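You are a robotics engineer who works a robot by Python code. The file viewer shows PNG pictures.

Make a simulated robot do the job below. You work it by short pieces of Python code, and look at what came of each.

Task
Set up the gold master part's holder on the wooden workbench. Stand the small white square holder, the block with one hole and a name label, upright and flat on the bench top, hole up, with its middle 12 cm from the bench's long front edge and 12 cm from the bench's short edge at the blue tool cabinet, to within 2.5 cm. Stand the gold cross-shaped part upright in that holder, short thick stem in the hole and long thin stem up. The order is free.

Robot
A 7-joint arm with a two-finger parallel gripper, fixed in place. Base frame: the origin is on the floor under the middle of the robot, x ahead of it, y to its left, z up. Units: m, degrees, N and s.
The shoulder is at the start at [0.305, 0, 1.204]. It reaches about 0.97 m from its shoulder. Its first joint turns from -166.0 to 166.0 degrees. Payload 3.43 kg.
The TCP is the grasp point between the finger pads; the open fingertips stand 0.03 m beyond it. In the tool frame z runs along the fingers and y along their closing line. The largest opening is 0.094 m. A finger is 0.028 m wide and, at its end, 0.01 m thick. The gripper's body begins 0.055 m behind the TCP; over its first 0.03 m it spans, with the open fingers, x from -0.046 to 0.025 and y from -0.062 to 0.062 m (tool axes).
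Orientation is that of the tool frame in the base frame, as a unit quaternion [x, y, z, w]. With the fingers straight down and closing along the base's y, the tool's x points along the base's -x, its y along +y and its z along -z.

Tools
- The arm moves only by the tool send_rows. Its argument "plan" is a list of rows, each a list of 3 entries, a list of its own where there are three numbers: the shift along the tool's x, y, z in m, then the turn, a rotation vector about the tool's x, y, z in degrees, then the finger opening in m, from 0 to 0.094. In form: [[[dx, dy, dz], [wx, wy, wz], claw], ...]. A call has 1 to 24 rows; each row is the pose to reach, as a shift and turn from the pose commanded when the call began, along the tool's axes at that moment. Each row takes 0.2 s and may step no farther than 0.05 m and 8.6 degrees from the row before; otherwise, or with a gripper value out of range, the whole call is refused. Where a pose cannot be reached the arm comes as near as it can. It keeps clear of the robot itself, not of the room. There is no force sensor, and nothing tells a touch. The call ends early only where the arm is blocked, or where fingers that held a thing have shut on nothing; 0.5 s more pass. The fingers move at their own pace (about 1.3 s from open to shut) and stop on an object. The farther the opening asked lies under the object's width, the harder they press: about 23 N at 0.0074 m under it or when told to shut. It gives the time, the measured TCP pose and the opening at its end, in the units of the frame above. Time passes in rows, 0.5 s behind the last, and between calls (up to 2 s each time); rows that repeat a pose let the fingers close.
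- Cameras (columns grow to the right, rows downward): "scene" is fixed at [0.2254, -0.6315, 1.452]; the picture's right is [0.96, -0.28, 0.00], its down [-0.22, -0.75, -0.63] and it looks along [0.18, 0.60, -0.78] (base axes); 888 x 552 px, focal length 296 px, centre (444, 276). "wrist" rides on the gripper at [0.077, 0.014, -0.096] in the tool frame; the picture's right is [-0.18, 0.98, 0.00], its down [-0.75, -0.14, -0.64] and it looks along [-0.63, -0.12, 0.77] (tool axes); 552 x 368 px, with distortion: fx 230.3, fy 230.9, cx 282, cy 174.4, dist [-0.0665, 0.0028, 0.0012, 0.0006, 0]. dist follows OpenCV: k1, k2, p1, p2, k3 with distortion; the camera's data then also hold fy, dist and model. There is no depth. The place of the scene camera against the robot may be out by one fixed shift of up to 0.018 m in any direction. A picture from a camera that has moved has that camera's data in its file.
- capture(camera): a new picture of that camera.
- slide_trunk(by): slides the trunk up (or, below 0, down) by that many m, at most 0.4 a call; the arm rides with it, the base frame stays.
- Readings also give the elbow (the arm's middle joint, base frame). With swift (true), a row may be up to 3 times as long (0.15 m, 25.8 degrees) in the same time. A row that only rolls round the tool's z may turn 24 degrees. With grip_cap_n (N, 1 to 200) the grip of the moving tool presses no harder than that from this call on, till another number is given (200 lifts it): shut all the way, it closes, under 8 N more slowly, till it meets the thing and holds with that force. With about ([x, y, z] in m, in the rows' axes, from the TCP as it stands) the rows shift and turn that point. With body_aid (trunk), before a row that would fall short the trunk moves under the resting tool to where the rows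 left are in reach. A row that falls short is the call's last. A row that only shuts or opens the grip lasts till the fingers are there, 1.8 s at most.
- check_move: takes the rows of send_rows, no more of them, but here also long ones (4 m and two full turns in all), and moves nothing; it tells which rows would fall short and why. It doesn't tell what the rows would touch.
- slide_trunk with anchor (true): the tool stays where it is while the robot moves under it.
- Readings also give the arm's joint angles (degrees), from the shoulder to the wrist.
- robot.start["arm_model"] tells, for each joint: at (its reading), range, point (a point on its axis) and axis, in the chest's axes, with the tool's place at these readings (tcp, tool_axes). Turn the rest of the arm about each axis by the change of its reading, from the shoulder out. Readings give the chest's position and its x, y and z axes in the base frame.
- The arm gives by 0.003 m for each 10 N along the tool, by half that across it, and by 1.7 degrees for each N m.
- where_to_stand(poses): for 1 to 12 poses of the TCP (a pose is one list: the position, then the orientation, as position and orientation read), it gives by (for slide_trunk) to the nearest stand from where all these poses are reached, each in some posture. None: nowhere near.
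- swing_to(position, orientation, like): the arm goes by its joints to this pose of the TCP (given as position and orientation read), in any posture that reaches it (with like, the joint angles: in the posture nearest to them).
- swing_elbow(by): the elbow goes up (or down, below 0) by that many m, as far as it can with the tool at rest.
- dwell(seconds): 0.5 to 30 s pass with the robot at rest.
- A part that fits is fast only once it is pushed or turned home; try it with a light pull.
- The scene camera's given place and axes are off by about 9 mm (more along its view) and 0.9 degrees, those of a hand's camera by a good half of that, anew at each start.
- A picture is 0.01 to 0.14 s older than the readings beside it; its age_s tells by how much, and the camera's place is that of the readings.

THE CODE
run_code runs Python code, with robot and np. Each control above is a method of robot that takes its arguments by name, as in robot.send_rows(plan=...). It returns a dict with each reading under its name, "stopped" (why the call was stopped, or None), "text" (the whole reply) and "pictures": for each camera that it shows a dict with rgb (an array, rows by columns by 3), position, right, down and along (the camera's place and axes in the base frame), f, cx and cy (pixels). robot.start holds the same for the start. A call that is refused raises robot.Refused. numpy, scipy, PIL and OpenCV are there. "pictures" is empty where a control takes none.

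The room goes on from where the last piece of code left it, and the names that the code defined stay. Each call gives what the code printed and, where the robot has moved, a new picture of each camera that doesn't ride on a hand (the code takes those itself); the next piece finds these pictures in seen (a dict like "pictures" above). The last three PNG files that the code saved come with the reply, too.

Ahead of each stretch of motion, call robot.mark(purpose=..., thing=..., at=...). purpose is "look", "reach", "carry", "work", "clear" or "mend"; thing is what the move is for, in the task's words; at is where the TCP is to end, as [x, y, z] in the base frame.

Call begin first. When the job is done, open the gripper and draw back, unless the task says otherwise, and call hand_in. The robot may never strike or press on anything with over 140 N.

Request:
begin()

```text
The code runs in /workdir/runs/start0.
time: 0.0
position: [0.4701, -0.34, 1.2249]
orientation: [-0.001, 1.0, 0.0, 0.0]
opening: 0.0939
joint angles: [6.9, 103.1, 61.1, 121.6, -117.2, -106.4, -135.8]
elbow: [0.6841, -0.0806, 1.3132]
trunk travel left (down, up): [-0.319, 0.171]
chest position: [0.3075, 0.0001, 1.2025]
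chest axes: [[1.0, 0.0, -0.0015], [0.0, 1.0, 0.0003], [0.0015, -0.0003, 1.0]]
at 0 s; pictures: scene
```

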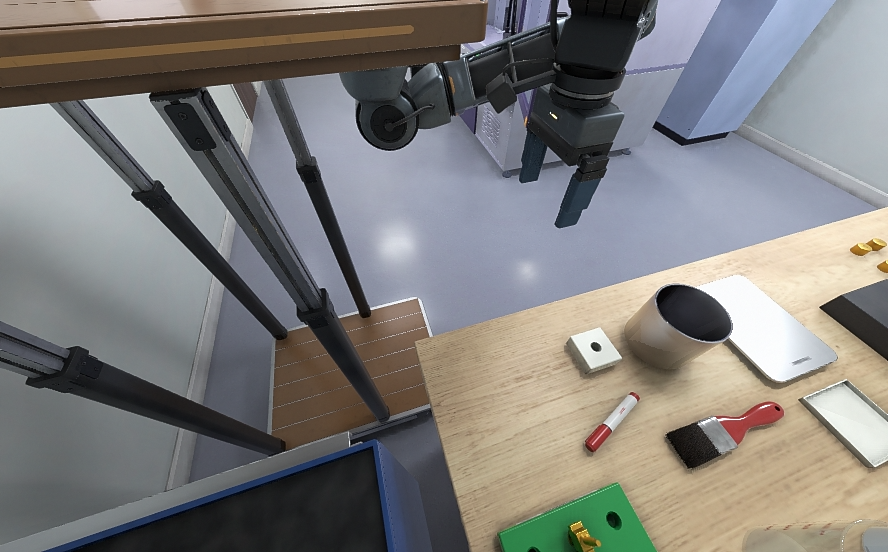

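```python
import numpy as np, cv2
from PIL import Image
print(robot.start.keys())
for k,v in robot.start.items():
    if k!='pictures': print(k, v)
s=robot.capture(camera='scene'); w=robot.capture(camera='wrist')
for p in (s['pictures']['scene'], w['pictures']['wrist']):
    print({k:v for k,v in p.items() if k!='rgb'})
S0=s['pictures']['scene']; W0=w['pictures']['wrist']
Image.fromarray(S0['rgb']).resize((1776,1104),Image.LANCZOS).save('s0.png')
Image.fromarray(W0['rgb']).resize((1104,736),Image.LANCZOS).save('w0.png')
```

```text
dict_keys(['stopped', 'text', 'time', 'position', 'orientation', 'opening', 'joint angles', 'elbow', 'trunk travel left (down, up)', 'chest position', 'chest axes', 'pictures', 'arm_model'])
stopped None
text time: 0.0
position: [0.4701, -0.34, 1.2249]
orientation: [-0.001, 1.0, 0.0, 0.0]
opening: 0.0939
joint angles: [6.9, 103.1, 61.1, 121.6, -117.2, -106.4, -135.8]
elbow: [0.6841, -0.0806, 1.3132]
trunk travel left (down, up): [-0.319, 0.171]
chest position: [0.3075, 0.0001, 1.2025]
chest axes: [[1.0, 0.0, -0.0015], [0.0, 1.0, 0.0003], [0.0015, -0.0003, 1.0]]
time 0.0
position [0.4701, -0.34, 1.2249]
orientation [-0.001, 1.0, 0.0, 0.0]
opening 0.0939
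joint angles [6.9, 103.1, 61.1, 121.6, -117.2, -106.4, -135.8]
elbow [0.6841, -0.0806, 1.3132]
trunk travel left (down, up) [-0.319, 0.171]
chest position [0.3075, 0.0001, 1.2025]
chest axes [[1.0, 0.0, -0.0015], [0.0, 1.0, 0.0003], [0.0015, -0.0003, 1.0]]
arm_model {'at': [6.88, 103.05, 61.09, 121.6, -117.23, -106.45, -135.84], 'range': [[-164.0, 164.0], [-84.0, 124.0], [-147.0, 147.0], [2.0, 147.0], [-164.0, 164.0], [-115.0, 115.0], [-172.0, 172.0]], 'point': [[-0.0019, 0.0004, 0.1013], [-0.0018, 0.0004, 0.0013], [0.1151, -0.0137, 0.0288], [0.3793, -0.08, 0.1113], [0.3284, -0.1777, 0.1607], [0.161, -0.3399, 0.2292], [0.1612, -0.34, 0.1592]], 'axis': [[0.0015, -0.0003, -1.0], [-0.1197, -0.9928, 0.0001], [0.9668, -0.1166, 0.2273], [0.1397, -0.5039, -0.8524], [-0.6888, -0.6679, 0.282], [-0.6964, 0.7176, -0.0015], [0.0019, -0.0003, -1.0]], 'slides': [False, False, False, False, False, False, False], 'tcp': [0.1614, -0.34, 0.0242], 'tool_axes': [[-1.0, 0.0002, -0.0019], [0.0002, 1.0, -0.0003], [0.0019, -0.0003, -1.0]]}
{'position': array([ 0.2254, -0.6315,  1.452 ]), 'right': array([ 0.9591, -0.283 ,  0.    ]), 'down': array([-0.2206, -0.7477, -0.6263]), 'along': array([ 0.1772,  0.6007, -0.7796]), 'f': 296.0, 'cx': 444.0, 'cy': 276.0, 'age_s': 0.099}
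{'position': array([ 0.3927, -0.3273,  1.3203]), 'right': array([1.838e-01, 9.830e-01, 3.000e-04]), 'down': array([ 0.7534, -0.1411,  0.6423]), 'along': array([ 0.6313, -0.1179, -0.7665]), 'f': 230.3, 'cx': 282.0, 'cy': 174.4, 'fy': 230.9, 'dist': array([-0.0665,  0.0028,  0.0012,  0.0006,  0.    ]), 'model': 'radial', 'age_s': 0.088}
at 0 s; pictures: s0.png, w0.png
```

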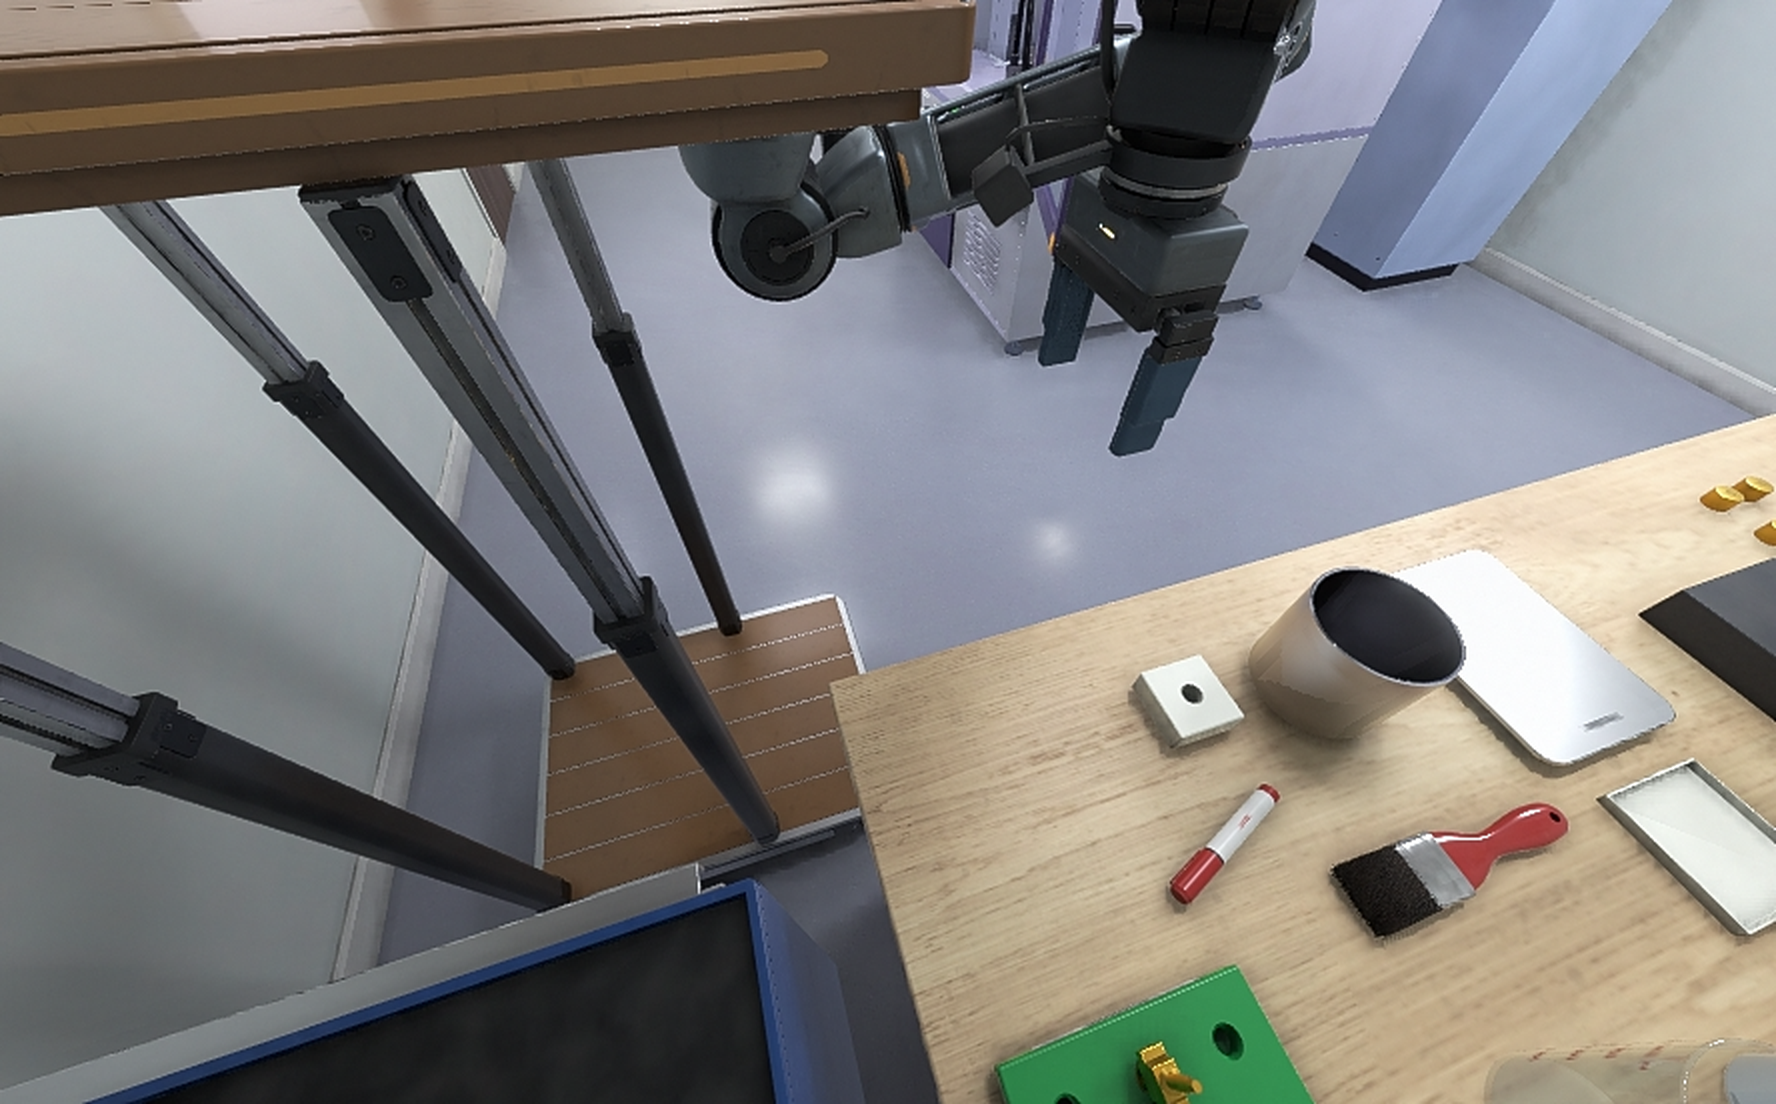

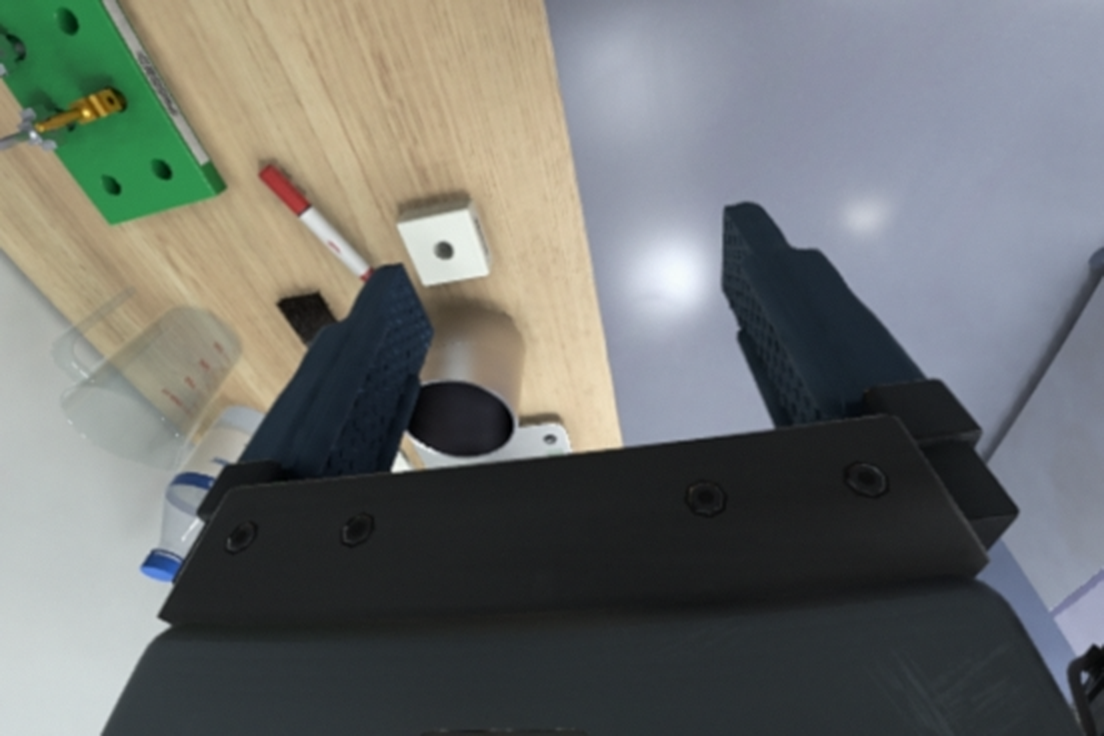

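```python
from scipy.spatial.transform import Rotation as R
def ray(p,u,v):
    if 'dist' in p:
        K=np.array([[p['f'],0,p['cx']],[0,p['fy'],p['cy']],[0,0,1]])
        x,y=cv2.undistortPointsIter(np.array([[[u,v]]],float),K,np.array(p['dist']),None,None,(cv2.TERM_CRITERIA_COUNT|cv2.TERM_CRITERIA_EPS,100,1e-9))[0,0]
    else:
        x=(u-p['cx'])/p['f']; y=(v-p['cy'])/p['f']
    d=x*np.array(p['right'])+y*np.array(p['down'])+np.array(p['along'])
    return np.array(p['position']),d/np.linalg.norm(d)
def proj(p,X):
    X=np.atleast_2d(X)-p['position']
    c=np.stack([X@p['right'],X@p['down'],X@p['along']],1)
    if 'dist' in p:
        K=np.array([[p['f'],0,p['cx']],[0,p['fy'],p['cy']],[0,0,1]])
        return cv2.projectPoints(c,np.zeros(3),np.zeros(3),K,np.array(p['dist']))[0][:,0]
    return np.stack([p['f']*c[:,0]/c[:,2]+p['cx'],p['f']*c[:,1]/c[:,2]+p['cy']],1)
def onz(p,u,v,z):
    o,d=ray(p,u,v); return o+d*(z-o[2])/d[2]
def tri(*obs):
    A=np.zeros((3,3));b=np.zeros(3);rs=[ray(*o) for o in obs]
    for o,d in rs:
        M=np.eye(3)-np.outer(d,d);A+=M;b+=M@o
    X=np.linalg.solve(A,b)
    return X,[round(float(np.linalg.norm(np.cross(X-o,d))),4) for o,d in rs]
def crop(p,x0,y0,x1,y1,sc,name,grid=10):
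    im=np.array(Image.fromarray(p['rgb'][y0:y1,x0:x1]).resize(((x1-x0)*sc,(y1-y0)*sc),Image.BICUBIC))
    if grid:
        for x in range((x0//grid+1)*grid,x1,grid):
            X=int((x-x0+.5)*sc); cv2.line(im,(X,0),(X,8),(255,0,0),1); cv2.putText(im,str(x),(X-12,20),0,0.38,(255,0,0),1)
        for y in range((y0//grid+1)*grid,y1,grid):
            Y=int((y-y0+.5)*sc); cv2.line(im,(0,Y),(8,Y),(255,0,0),1); cv2.putText(im,str(y),(10,Y+4),0,0.38,(255,0,0),1)
    Image.fromarray(im).save(name)
    return im
np.set_printoptions(precision=4,suppress=True)
print('hole',tri((S0,595.5,346.5),(W0,221.5,125)))
print('marker cap',tri((S0,591,446),(W0,133,85)))
print('green corner',tri((S0,618,483),(W0,108,97)))
crop(S0,545,310,645,390,10,'a.png')
crop(S0,480,465,680,552,7,'b.png')
crop(W0,0,0,140,125,8,'c.png')
```

```text
hole (array([ 0.5715, -0.4761,  0.9319]), [0.0012, 0.0012])
marker cap (array([ 0.4742, -0.6166,  0.9115]), [0.0011, 0.0011])
green corner (array([ 0.481 , -0.67  ,  0.9203]), [0.0006, 0.0006])
at 0 s; pictures: a.png, b.png, c.png
```

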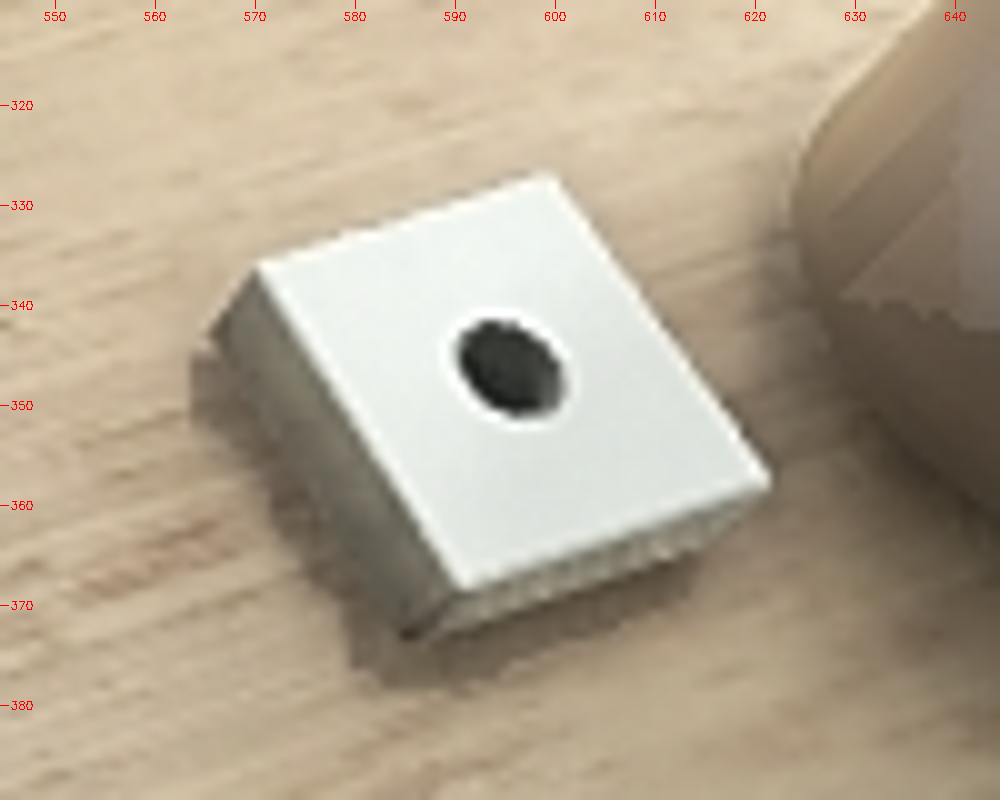

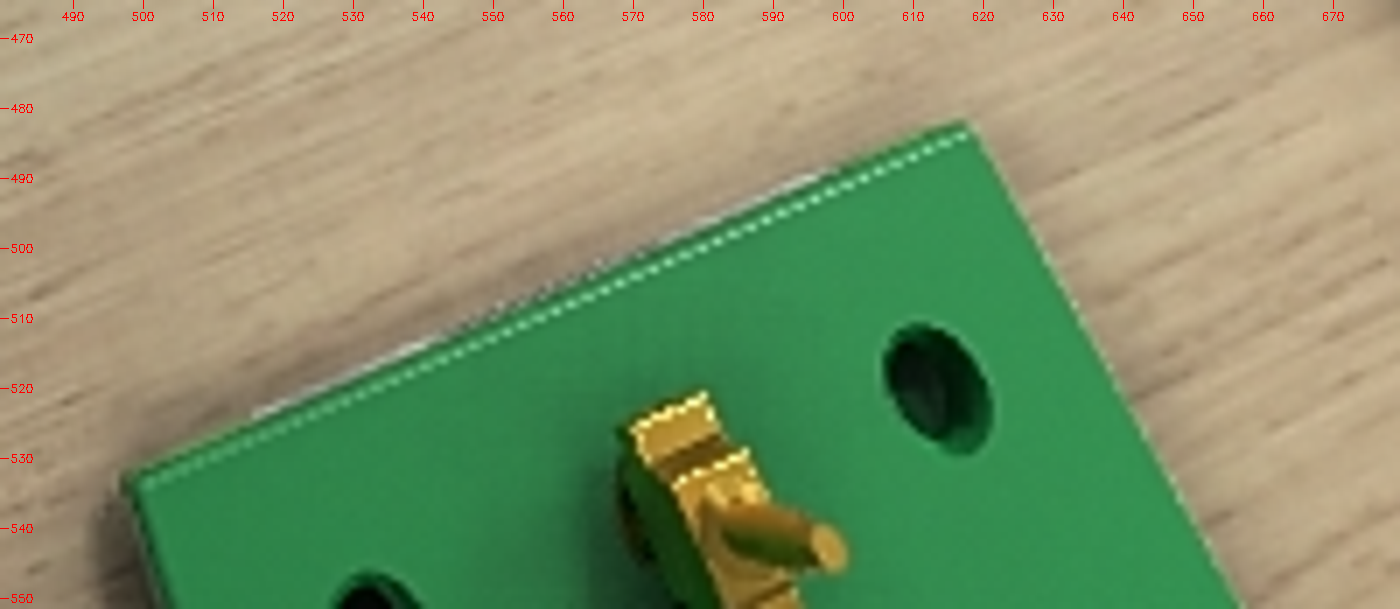

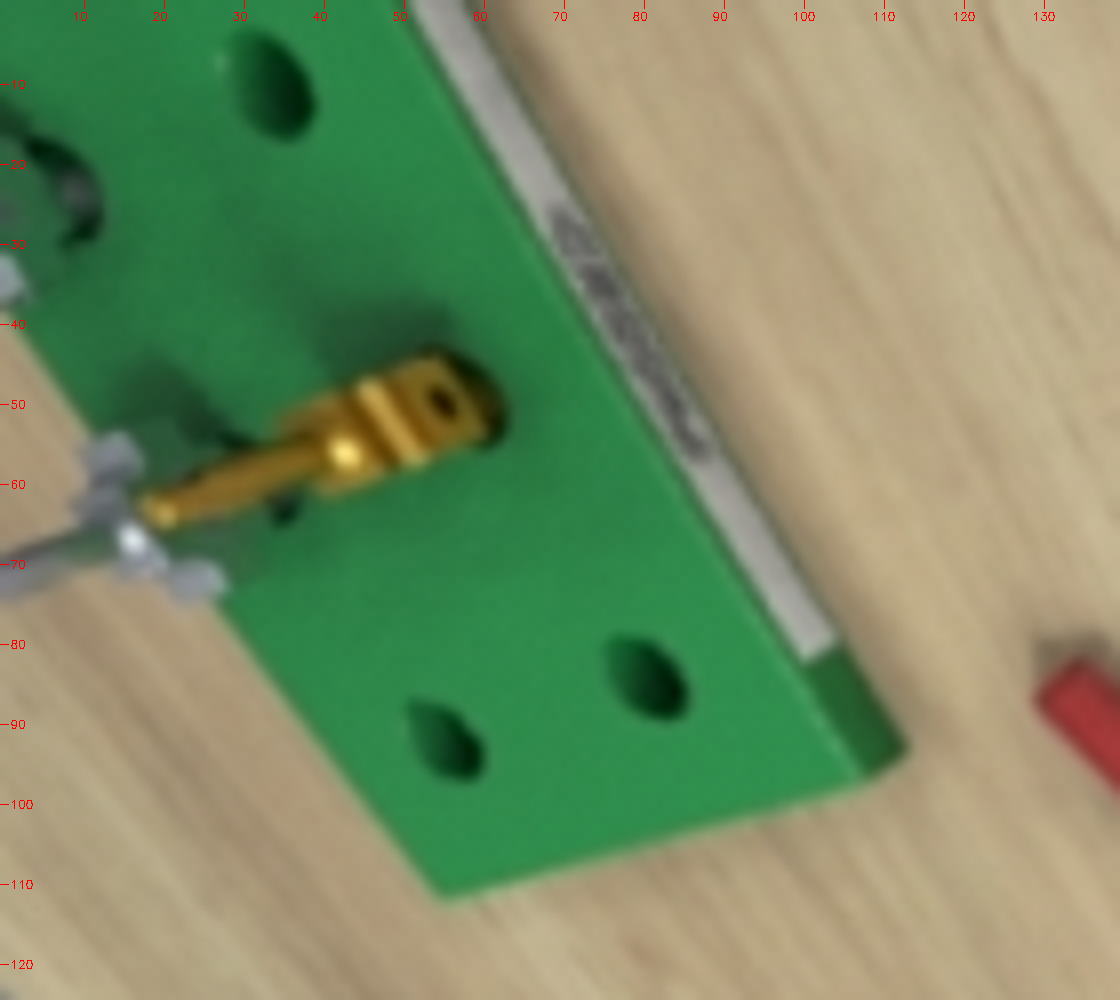

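```python
for z in (0.89,0.90,0.91):
    print(z,'corner',onz(S0,415.5,341.5,z),'front',onz(S0,887,208,z),'side',onz(S0,470,551,z),'wfront',onz(W0,272,0,z),onz(W0,311,222,z))
print('holder corners S',[onz(S0,*q,0.93) for q in [(570,336),(599,326.5),(621.5,357.5),(590.5,368.5)]])
print('holder corners W',[onz(W0,*q,0.93) for q in [(235,103),(245,137),(211.5,142.5),(199,112)]])
print('gold tip',tri((S0,598,543),(W0,19.5,63.5)))
print('green hole',tri((S0,613.5,520),(W0,80.5,84)))
def topview(p,z,x0,x1,y0,y1,res=0.001):
    xs=np.arange(x0,x1,res);ys=np.arange(y1,y0,-res)
    X,Y=np.meshgrid(xs,ys);P=np.stack([X.ravel(),Y.ravel(),np.full(X.size,z)],1)
    uv=proj(p,P).reshape(len(ys),len(xs),2).astype(np.float32)
    c=P-p['position']; dep=c@p['along']; r=np.hypot(c@p['right'],c@p['down'])/np.maximum(dep,1e-6)
    uv[(r>2.0).reshape(X.shape)]=-10
    im=cv2.remap(p['rgb'],uv[...,0],uv[...,1],cv2.INTER_CUBIC)
    st=0.05 if res>=0.0005 else 0.01
    for x in np.arange(np.ceil(x0/st)*st,x1,st):
        i=int(round((x-x0)/res)); cv2.line(im,(i,0),(i,10),(255,0,0),1); cv2.putText(im,'%.2f'%x,(i-15,22),0,0.4,(255,0,0),1)
    for y in np.arange(np.ceil(y0/st)*st,y1,st):
        i=int(round((y1-y)/res)); cv2.line(im,(0,i),(10,i),(255,0,0),1); cv2.putText(im,'%.2f'%y,(12,i+4),0,0.4,(255,0,0),1)
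    return im
Image.fromarray(topview(S0,0.905,0.1,1.0,-0.95,-0.3,0.0008)).save('a.png')
Image.fromarray(topview(W0,0.905,0.1,1.0,-0.95,-0.3,0.0008)).save('b.png')
crop(W0,180,85,270,165,10,'c.png')
```

```text
0.89 corner [ 0.2475 -0.3484  0.89  ] front [ 1.6958 -0.323   0.89  ] side [ 0.2487 -0.6805  0.89  ] wfront [ 0.4022 -0.3447  0.89  ] [ 0.9429 -0.3429  0.89  ]
0.9 corner [ 0.2471 -0.3535  0.9   ] front [ 1.6696 -0.3285  0.9   ] side [ 0.2483 -0.6797  0.9   ] wfront [ 0.4019 -0.3443  0.9   ] [ 0.9301 -0.3425  0.9   ]
0.91 corner [ 0.2467 -0.3585  0.91  ] front [ 1.6435 -0.334   0.91  ] side [ 0.2479 -0.6788  0.91  ] wfront [ 0.4017 -0.3439  0.91  ] [ 0.9174 -0.3421  0.91  ]
holder corners S [array([ 0.5368, -0.4422,  0.93  ]), array([ 0.6033, -0.4402,  0.93  ]), array([ 0.6046, -0.5081,  0.93  ]), array([ 0.5374, -0.51  ,  0.93  ])]
holder corners W [array([ 0.5371, -0.4389,  0.93  ]), array([ 0.6074, -0.4409,  0.93  ]), array([ 0.6067, -0.5104,  0.93  ]), array([ 0.5405, -0.509 ,  0.93  ])]
gold tip (array([ 0.386 , -0.7059,  0.9993]), [0.0001, 0.0001])
green hole (array([ 0.4469, -0.7038,  0.9235]), [0.0006, 0.0006])
at 0 s; pictures: a.png, b.png, c.png
```

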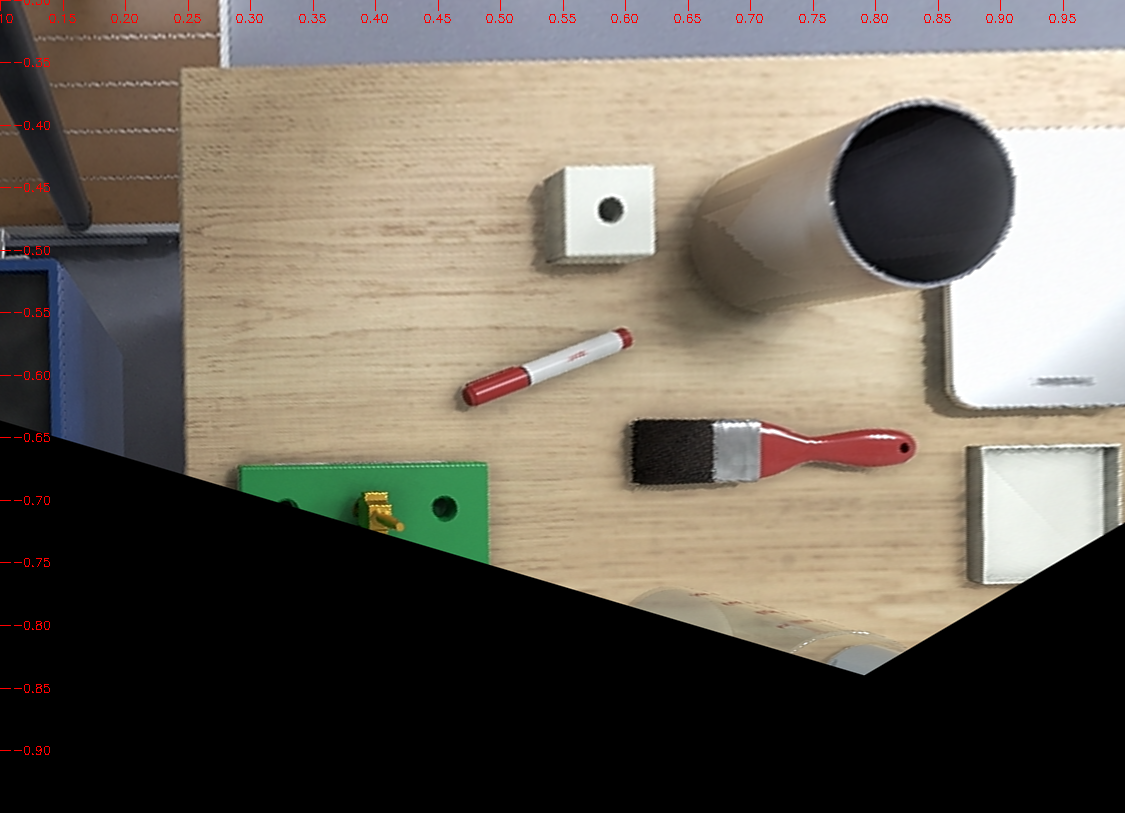

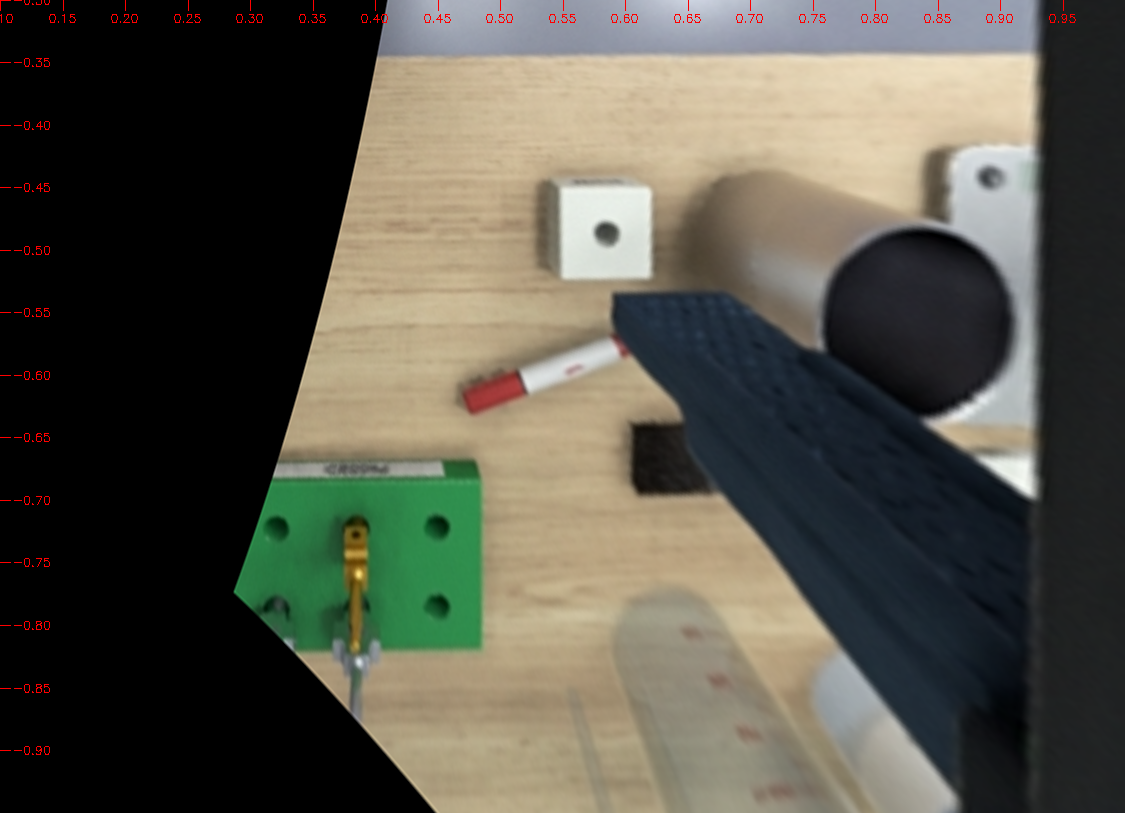

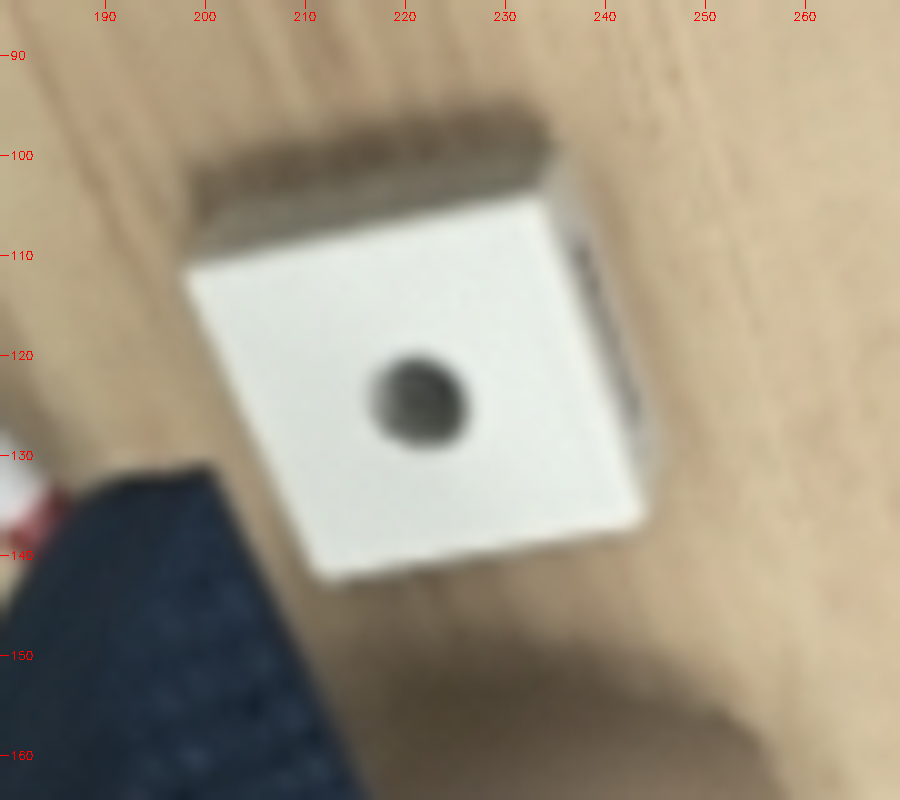

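```python
print('cup top centre',tri((S0,693,313),(W0,230.5,209)))
print([onz(S0,*q,1.03) for q in [(656,297),(680,284),(732,325),(710,343),(665,325)]])
Q0=np.array([0,1,0,0.]); R0=R.from_quat(Q0)
cmd={'p':np.array([0.4701,-0.34,1.2249]),'R':R.from_quat([-0.001,1,0,0]),'g':0.094}
def row(p,Rt,g):
    return [[float(a) for a in cmd['R'].inv().apply(np.array(p)-cmd['p'])],[float(a) for a in (cmd['R'].inv()*Rt).as_rotvec(degrees=True)],float(g)]
pts=[(0.572,-0.475,1.02),(0.572,-0.475,0.935),(0.572,-0.475,0.98),(0.367,-0.468,0.98),(0.367,-0.468,0.935),(0.367,-0.468,1.05),(0.386,-0.705,1.07),(0.386,-0.705,0.99),(0.386,-0.705,1.06),(0.367,-0.468,1.05),(0.367,-0.468,0.99),(0.367,-0.468,1.15)]
print(robot.check_move(plan=[row(p,R0,0.094) for p in pts])['text'])
print(robot.where_to_stand(poses=[list(p)+list(Q0) for p in pts])['text'])
crop(S0,470,0,680,240,5,'a.png',20)
crop(W0,90,80,520,290,3,'b.png',20)
```

```text
cup top centre (array([ 0.7168, -0.4932,  1.0114]), [0.0001, 0.0001])
[array([ 0.6599, -0.4548,  1.03  ]), array([ 0.7213, -0.4435,  1.03  ]), array([ 0.7385, -0.5352,  1.03  ]), array([ 0.6785, -0.5504,  1.03  ]), array([ 0.6347, -0.5046,  1.03  ])]
every row is in reach
by: 0.0
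at 0 s; pictures: scene, a.png, b.png
```

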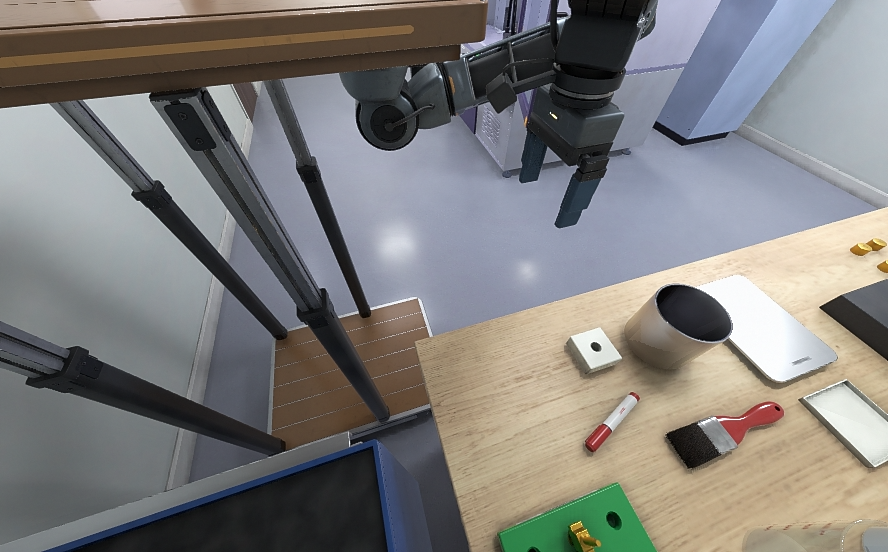

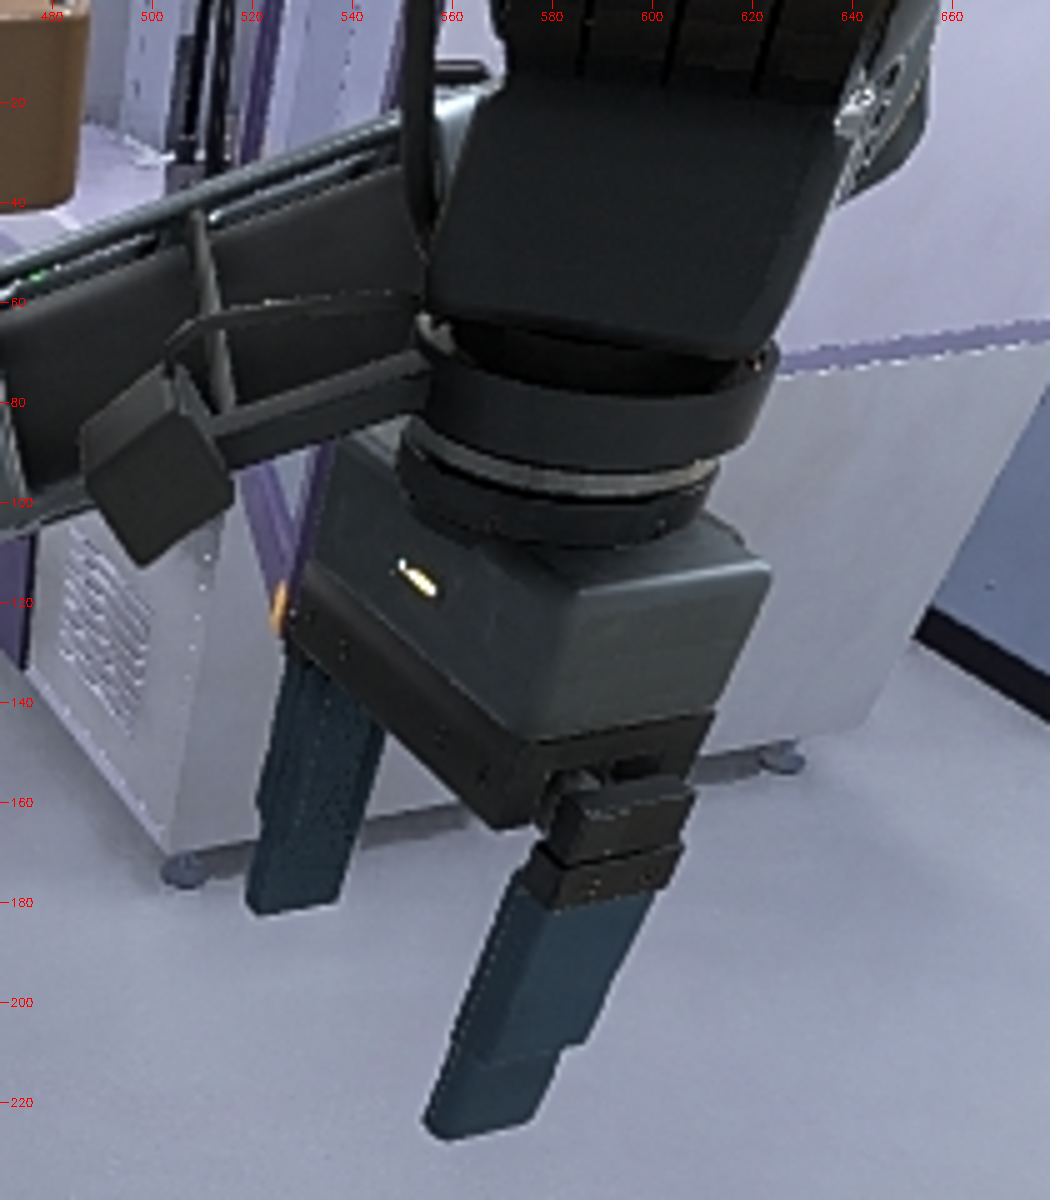

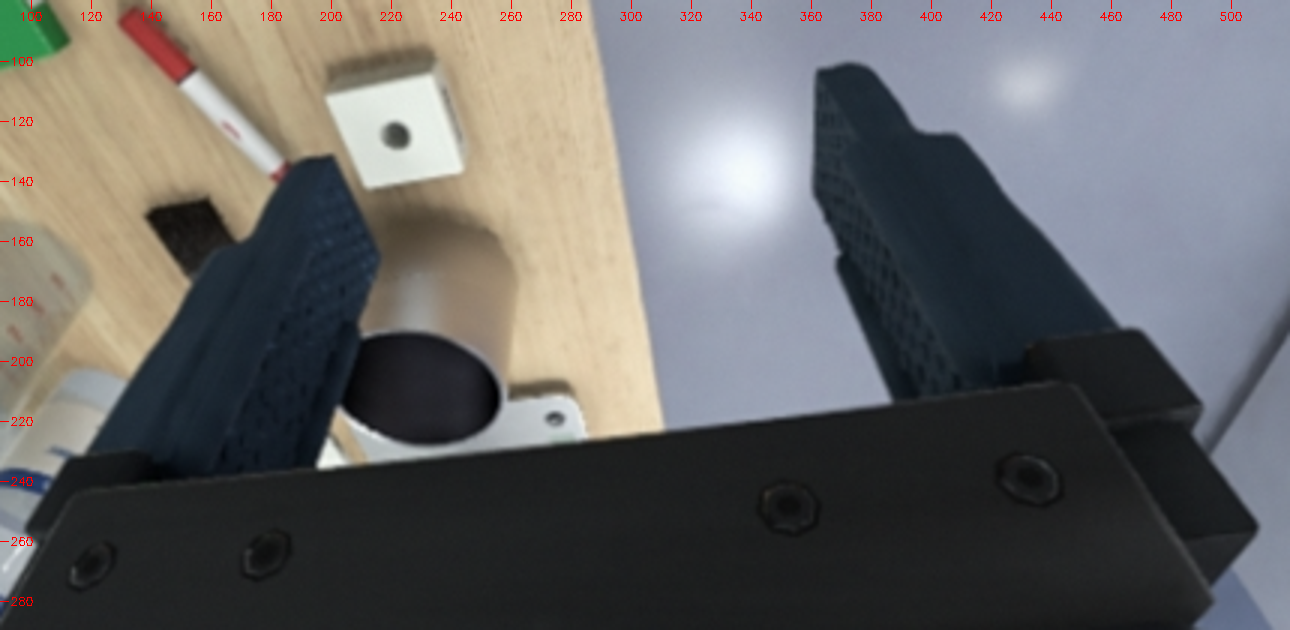

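```python
from scipy.interpolate import BSpline
from scipy.spatial.transform import Slerp
def path(way,n,Rt=None,g=None,gfrac=(0,1),deg=None):
    """B-spline from the commanded point through control points 'way', eased in time"""
    P=np.array([cmd['p']]+[np.array(w,float) for w in way]); k=deg or min(len(P)-1,3)
    t=np.r_[[0]*k,np.linspace(0,1,len(P)-k+1),[1]*k]
    C=BSpline(t,P,k)(np.linspace(0,1,1000)); L=np.r_[0,np.cumsum(np.linalg.norm(np.diff(C,axis=0),axis=1))]
    u=np.arange(1,n+1)/n; s=0.5-0.5*np.cos(np.pi*u)
    Rt=Rt if Rt is not None else cmd['R']; g=cmd['g'] if g is None else g
    sl=Slerp([0,1],R.concatenate([cmd['R'],Rt])); out=[]
    for ui,si in zip(u,s):
        p=np.array([np.interp(si*L[-1],L,C[:,i]) for i in range(3)])
        f=np.clip((ui-gfrac[0])/(gfrac[1]-gfrac[0]),0,1)
        out.append((p,sl(min(si,1)),cmd['g']+(g-cmd['g'])*f))
    return out
def send(poses,**kw):
    r=robot.send_rows(plan=[row(*q) for q in poses],**kw)
    print(r['text']); 
    if r['stopped']: 
        print('STOPPED',r['stopped']); cmd['p']=np.array(r['position']); cmd['R']=R.from_quat(r['orientation'])
    else:
        cmd['p'],cmd['R'],cmd['g']=np.array(poses[-1][0]),poses[-1][1],poses[-1][2]
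    print('cmd',cmd['p'],'err',np.array(r['position'])-cmd['p'])
    return r
def wrist(name=None):
    w=robot.capture(camera='wrist'); p=w['pictures']['wrist']
    p['tcp']=np.array(w['position']) if 'position' in w else None; p['q']=np.array(w['orientation']) if 'orientation' in w else None
    if name: Image.fromarray(p['rgb']).resize((1380,920),Image.BICUBIC).save(name)
    return p
W0['tcp']=np.array(robot.start['position']);W0['q']=np.array(robot.start['orientation'])
robot.mark(purpose='reach',thing='small white square holder',at=[0.572,-0.475,0.937])
r=send(path([(0.572,-0.475,1.12),(0.572,-0.475,1.0)],11,R0))
W1=wrist('w1.png'); print({k:v for k,v in W1.items() if k!='rgb'})
```

```text
time: 3.5
position: [0.5705, -0.4757, 1.0013]
orientation: [-0.001, 1.0, 0.0, 0.0]
opening: 0.0939
joint angles: [14.2, 91.4, 90.7, 101.1, -91.2, -89.0, -115.2]
elbow: [0.6874, -0.1352, 1.2123]
joints allow a turn about the tool's z of: [280.0, -60.0]
trunk travel left (down, up): [-0.319, 0.171]
chest position: [0.3072, 0.0001, 1.2042]
chest axes: [[1.0, 0.0, -0.0015], [0.0, 1.0, 0.0005], [0.0015, -0.0005, 1.0]]
cmd [ 0.572 -0.475  1.   ] err [-0.0015 -0.0007  0.0013]
{'position': array([ 0.4933, -0.4622,  1.0991]), 'right': array([ 0.1852,  0.9827, -0.0009]), 'down': array([ 0.7547, -0.1416,  0.6406]), 'along': array([ 0.6294, -0.1193, -0.7679]), 'f': 230.3, 'cx': 282.0, 'cy': 174.4, 'fy': 230.9, 'dist': array([-0.0665,  0.0028,  0.0012,  0.0006,  0.    ]), 'model': 'radial', 'age_s': 0.097, 'tcp': None, 'q': None}
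at 3 s; pictures: scene, w1.png
```

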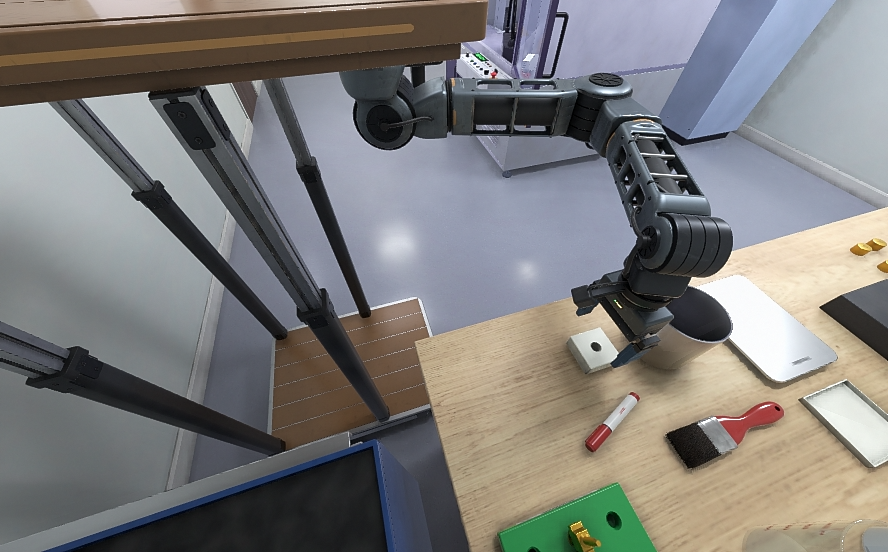

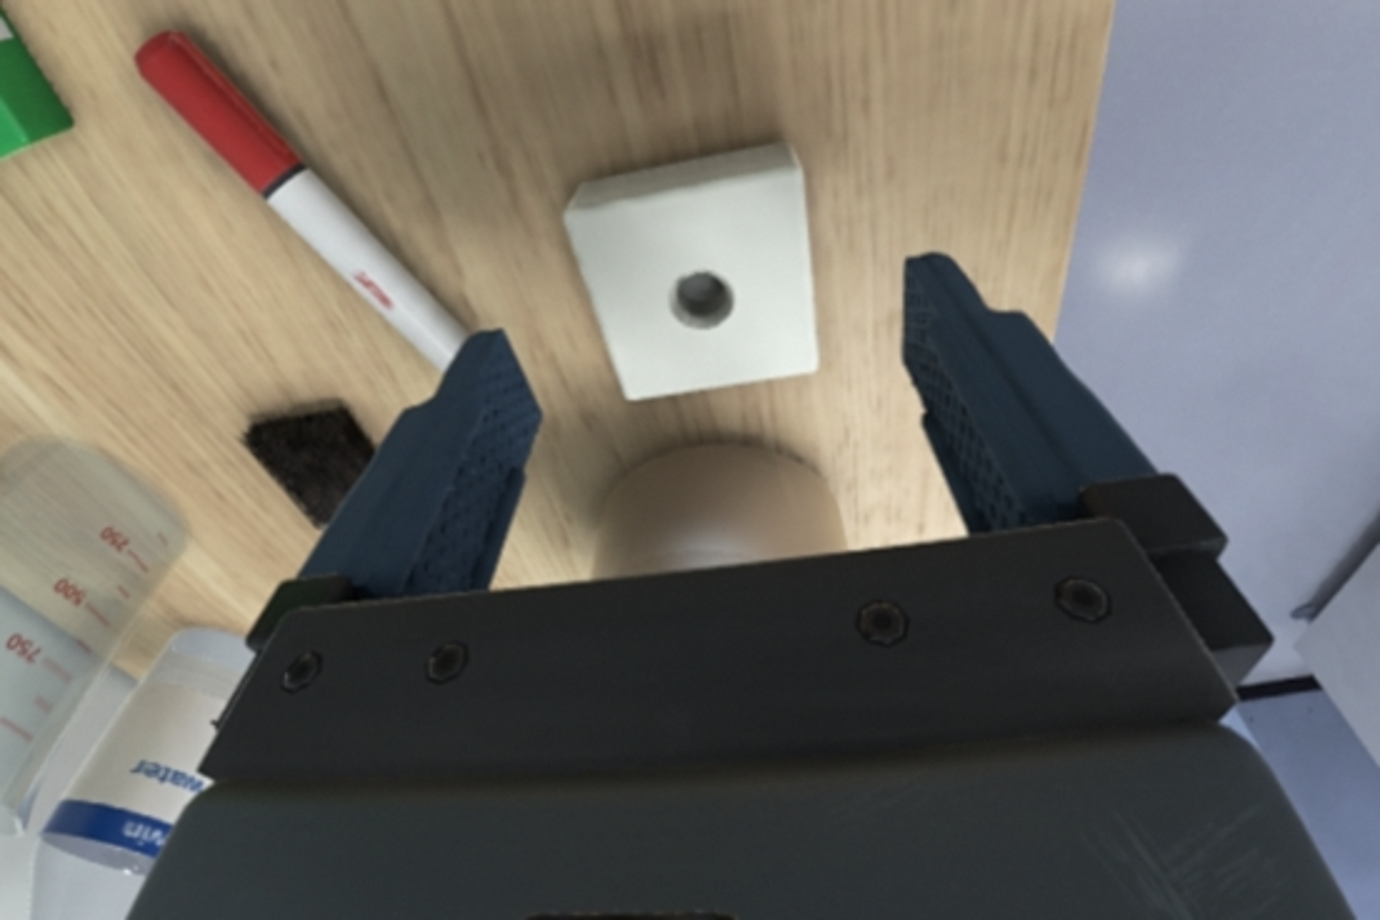

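```python
W1['tcp']=np.array(r['position']);W1['q']=np.array(r['orientation']); S1=seen['scene']
def f25(x,y): return ((x+.5)/2.5-.5,(y+.5)/2.5-.5)
print('hole',tri((W0,221.4,124.7),(W1,*f25(702,299))), tri((S0,595.5,346.3),(W1,*f25(702,299))))
c1=[f25(801,165),f25(818,372),f25(628,401),f25(563,214)]
c0=[(233.5,104),(244.3,137),(211,142.7),(197.5,111.7)]
for a,b in zip(c0,c1): print(tri((W0,*a),(W1,*b)), onz(W1,*b,0.93))
for z in (0.895,0.9,0.905): print(z,onz(W1,*f25(581,183),z),onz(W1,*f25(788,141),z))
Rt=R.from_quat(W1['q'])
for sx in (1,-1):
  for sy in (1,-1):
    print(sx,sy,proj(W1,W1['tcp']+Rt.apply([sx*0.014,sy*0.047,0.03])))
crop(W1,170,45,400,185,6,'a.png')
Image.fromarray(topview(W1,0.93,0.5,0.65,-0.55,-0.40,0.00015)).save('b.png')
```

```text
hole (array([ 0.5765, -0.4794,  0.9252]), [0.0011, 0.0011]) (array([ 0.5699, -0.4775,  0.9364]), [0.0023, 0.0023])
(array([ 0.5413, -0.4438,  0.9239]), [0.0006, 0.0006]) [ 0.5402 -0.4443  0.93  ]
(array([ 0.6102, -0.4437,  0.9274]), [0.0015, 0.0015]) [ 0.6102 -0.4443  0.93  ]
(array([ 0.6068, -0.5114,  0.9326]), [0.0014, 0.0014]) [ 0.61   -0.5132  0.93  ]
(array([ 0.545 , -0.5184,  0.9152]), [0.0, 0.0]) [ 0.5409 -0.5139  0.93  ]
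0.895 [ 0.5418 -0.515   0.895 ] [ 0.5416 -0.4441  0.895 ]
0.9 [ 0.5406 -0.5137  0.9   ] [ 0.5405 -0.4445  0.9   ]
0.905 [ 0.5394 -0.5124  0.905 ] [ 0.5393 -0.445   0.905 ]
1 1 [[357.9027 108.1048]]
1 -1 [[207.2039 134.2441]]
-1 1 [[357.3289 147.4299]]
-1 -1 [[222.3251 168.2008]]
at 3 s; pictures: a.png, b.png
```

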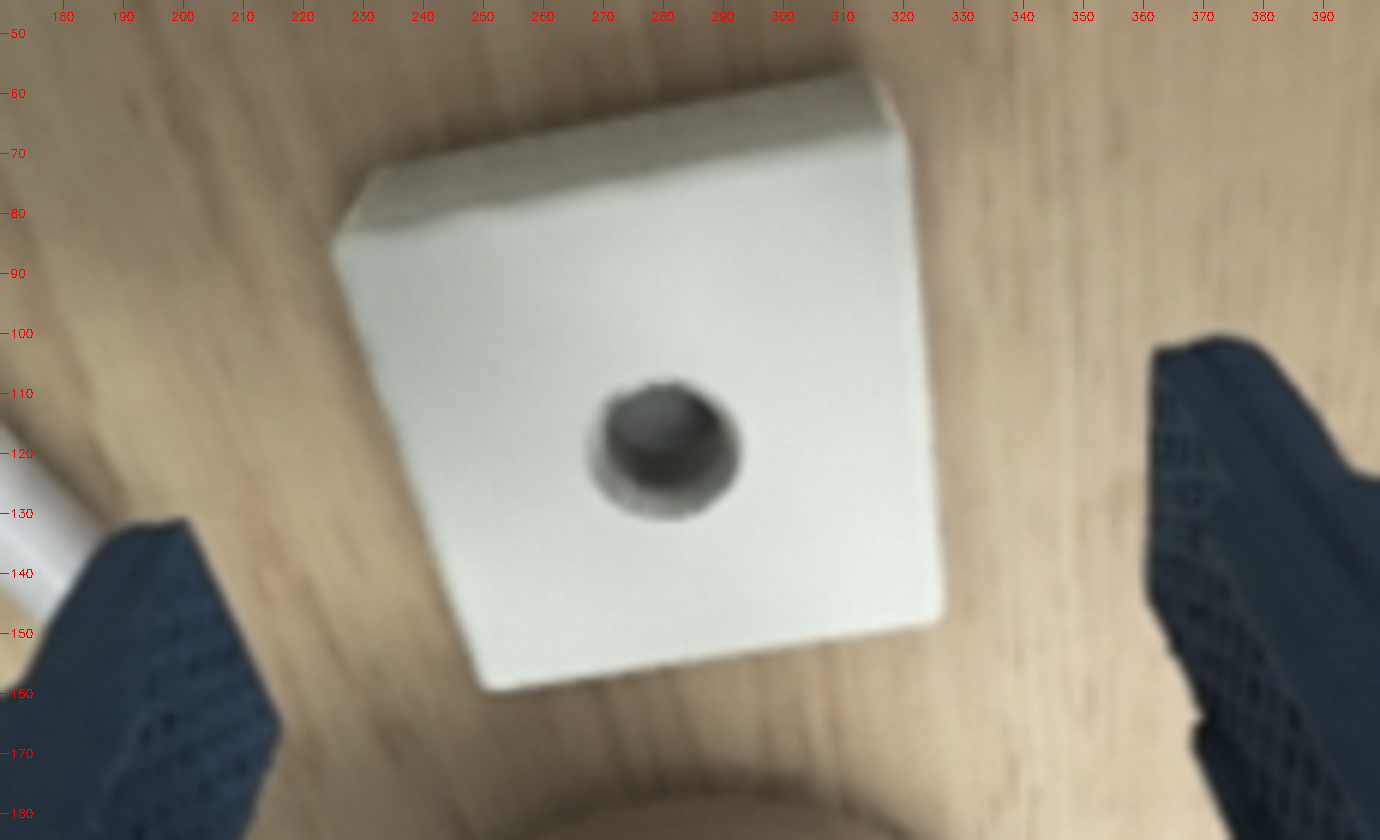

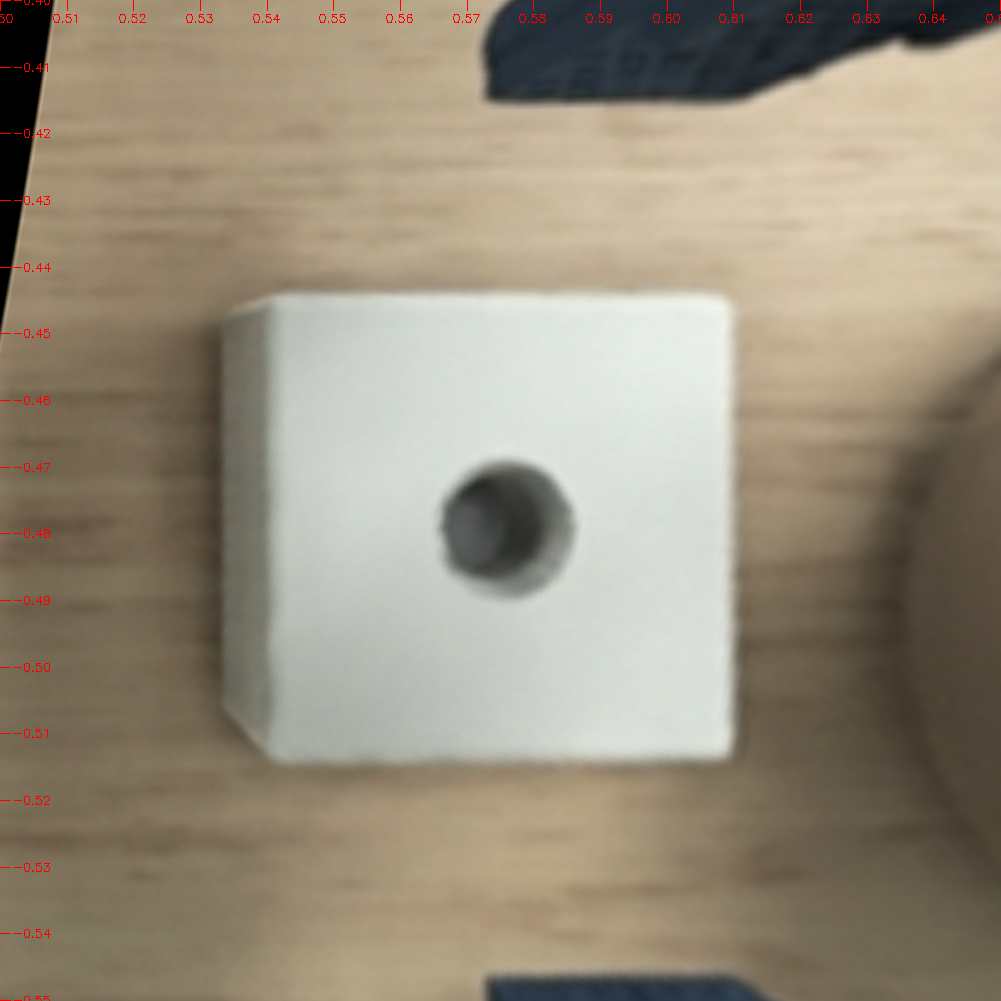

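```python
def wrist(r,name=None):
    p=robot.capture(camera='wrist')['pictures']['wrist']
    p['tcp']=np.array(r['position']); p['q']=np.array(r['orientation']); p['open']=r['opening']
    if name: Image.fromarray(p['rgb']).resize((1380,920),Image.BICUBIC).save(name)
    return p
robot.mark(purpose='reach',thing='small white square holder',at=[0.580,-0.479,0.934])
ps=path([(0.581,-0.4785,0.975),(0.581,-0.4785,0.9335)],6,R0)
ps+=[(ps[-1][0],R0,0.058)]
r=send(ps); rg=r
W2=wrist(r,'w2.png')
```

```text
time: 5.8
position: [0.5793, -0.4791, 0.9354]
orientation: [-0.001, 1.0, 0.001, -0.001]
opening: 0.0699
joint angles: [14.4, 87.8, 95.5, 99.0, -87.1, -84.9, -113.6]
elbow: [0.6842, -0.1397, 1.1762]
joints allow a turn about the tool's z of: [280.0, -60.0]
trunk travel left (down, up): [-0.319, 0.171]
chest position: [0.3069, -0.001, 1.1935]
chest axes: [[1.0, 0.0, -0.0015], [0.0, 1.0, 0.0006], [0.0015, -0.0006, 1.0]]
cmd [ 0.581  -0.4785  0.9335] err [-0.0017 -0.0006  0.0019]
at 6 s; pictures: scene, w2.png
```

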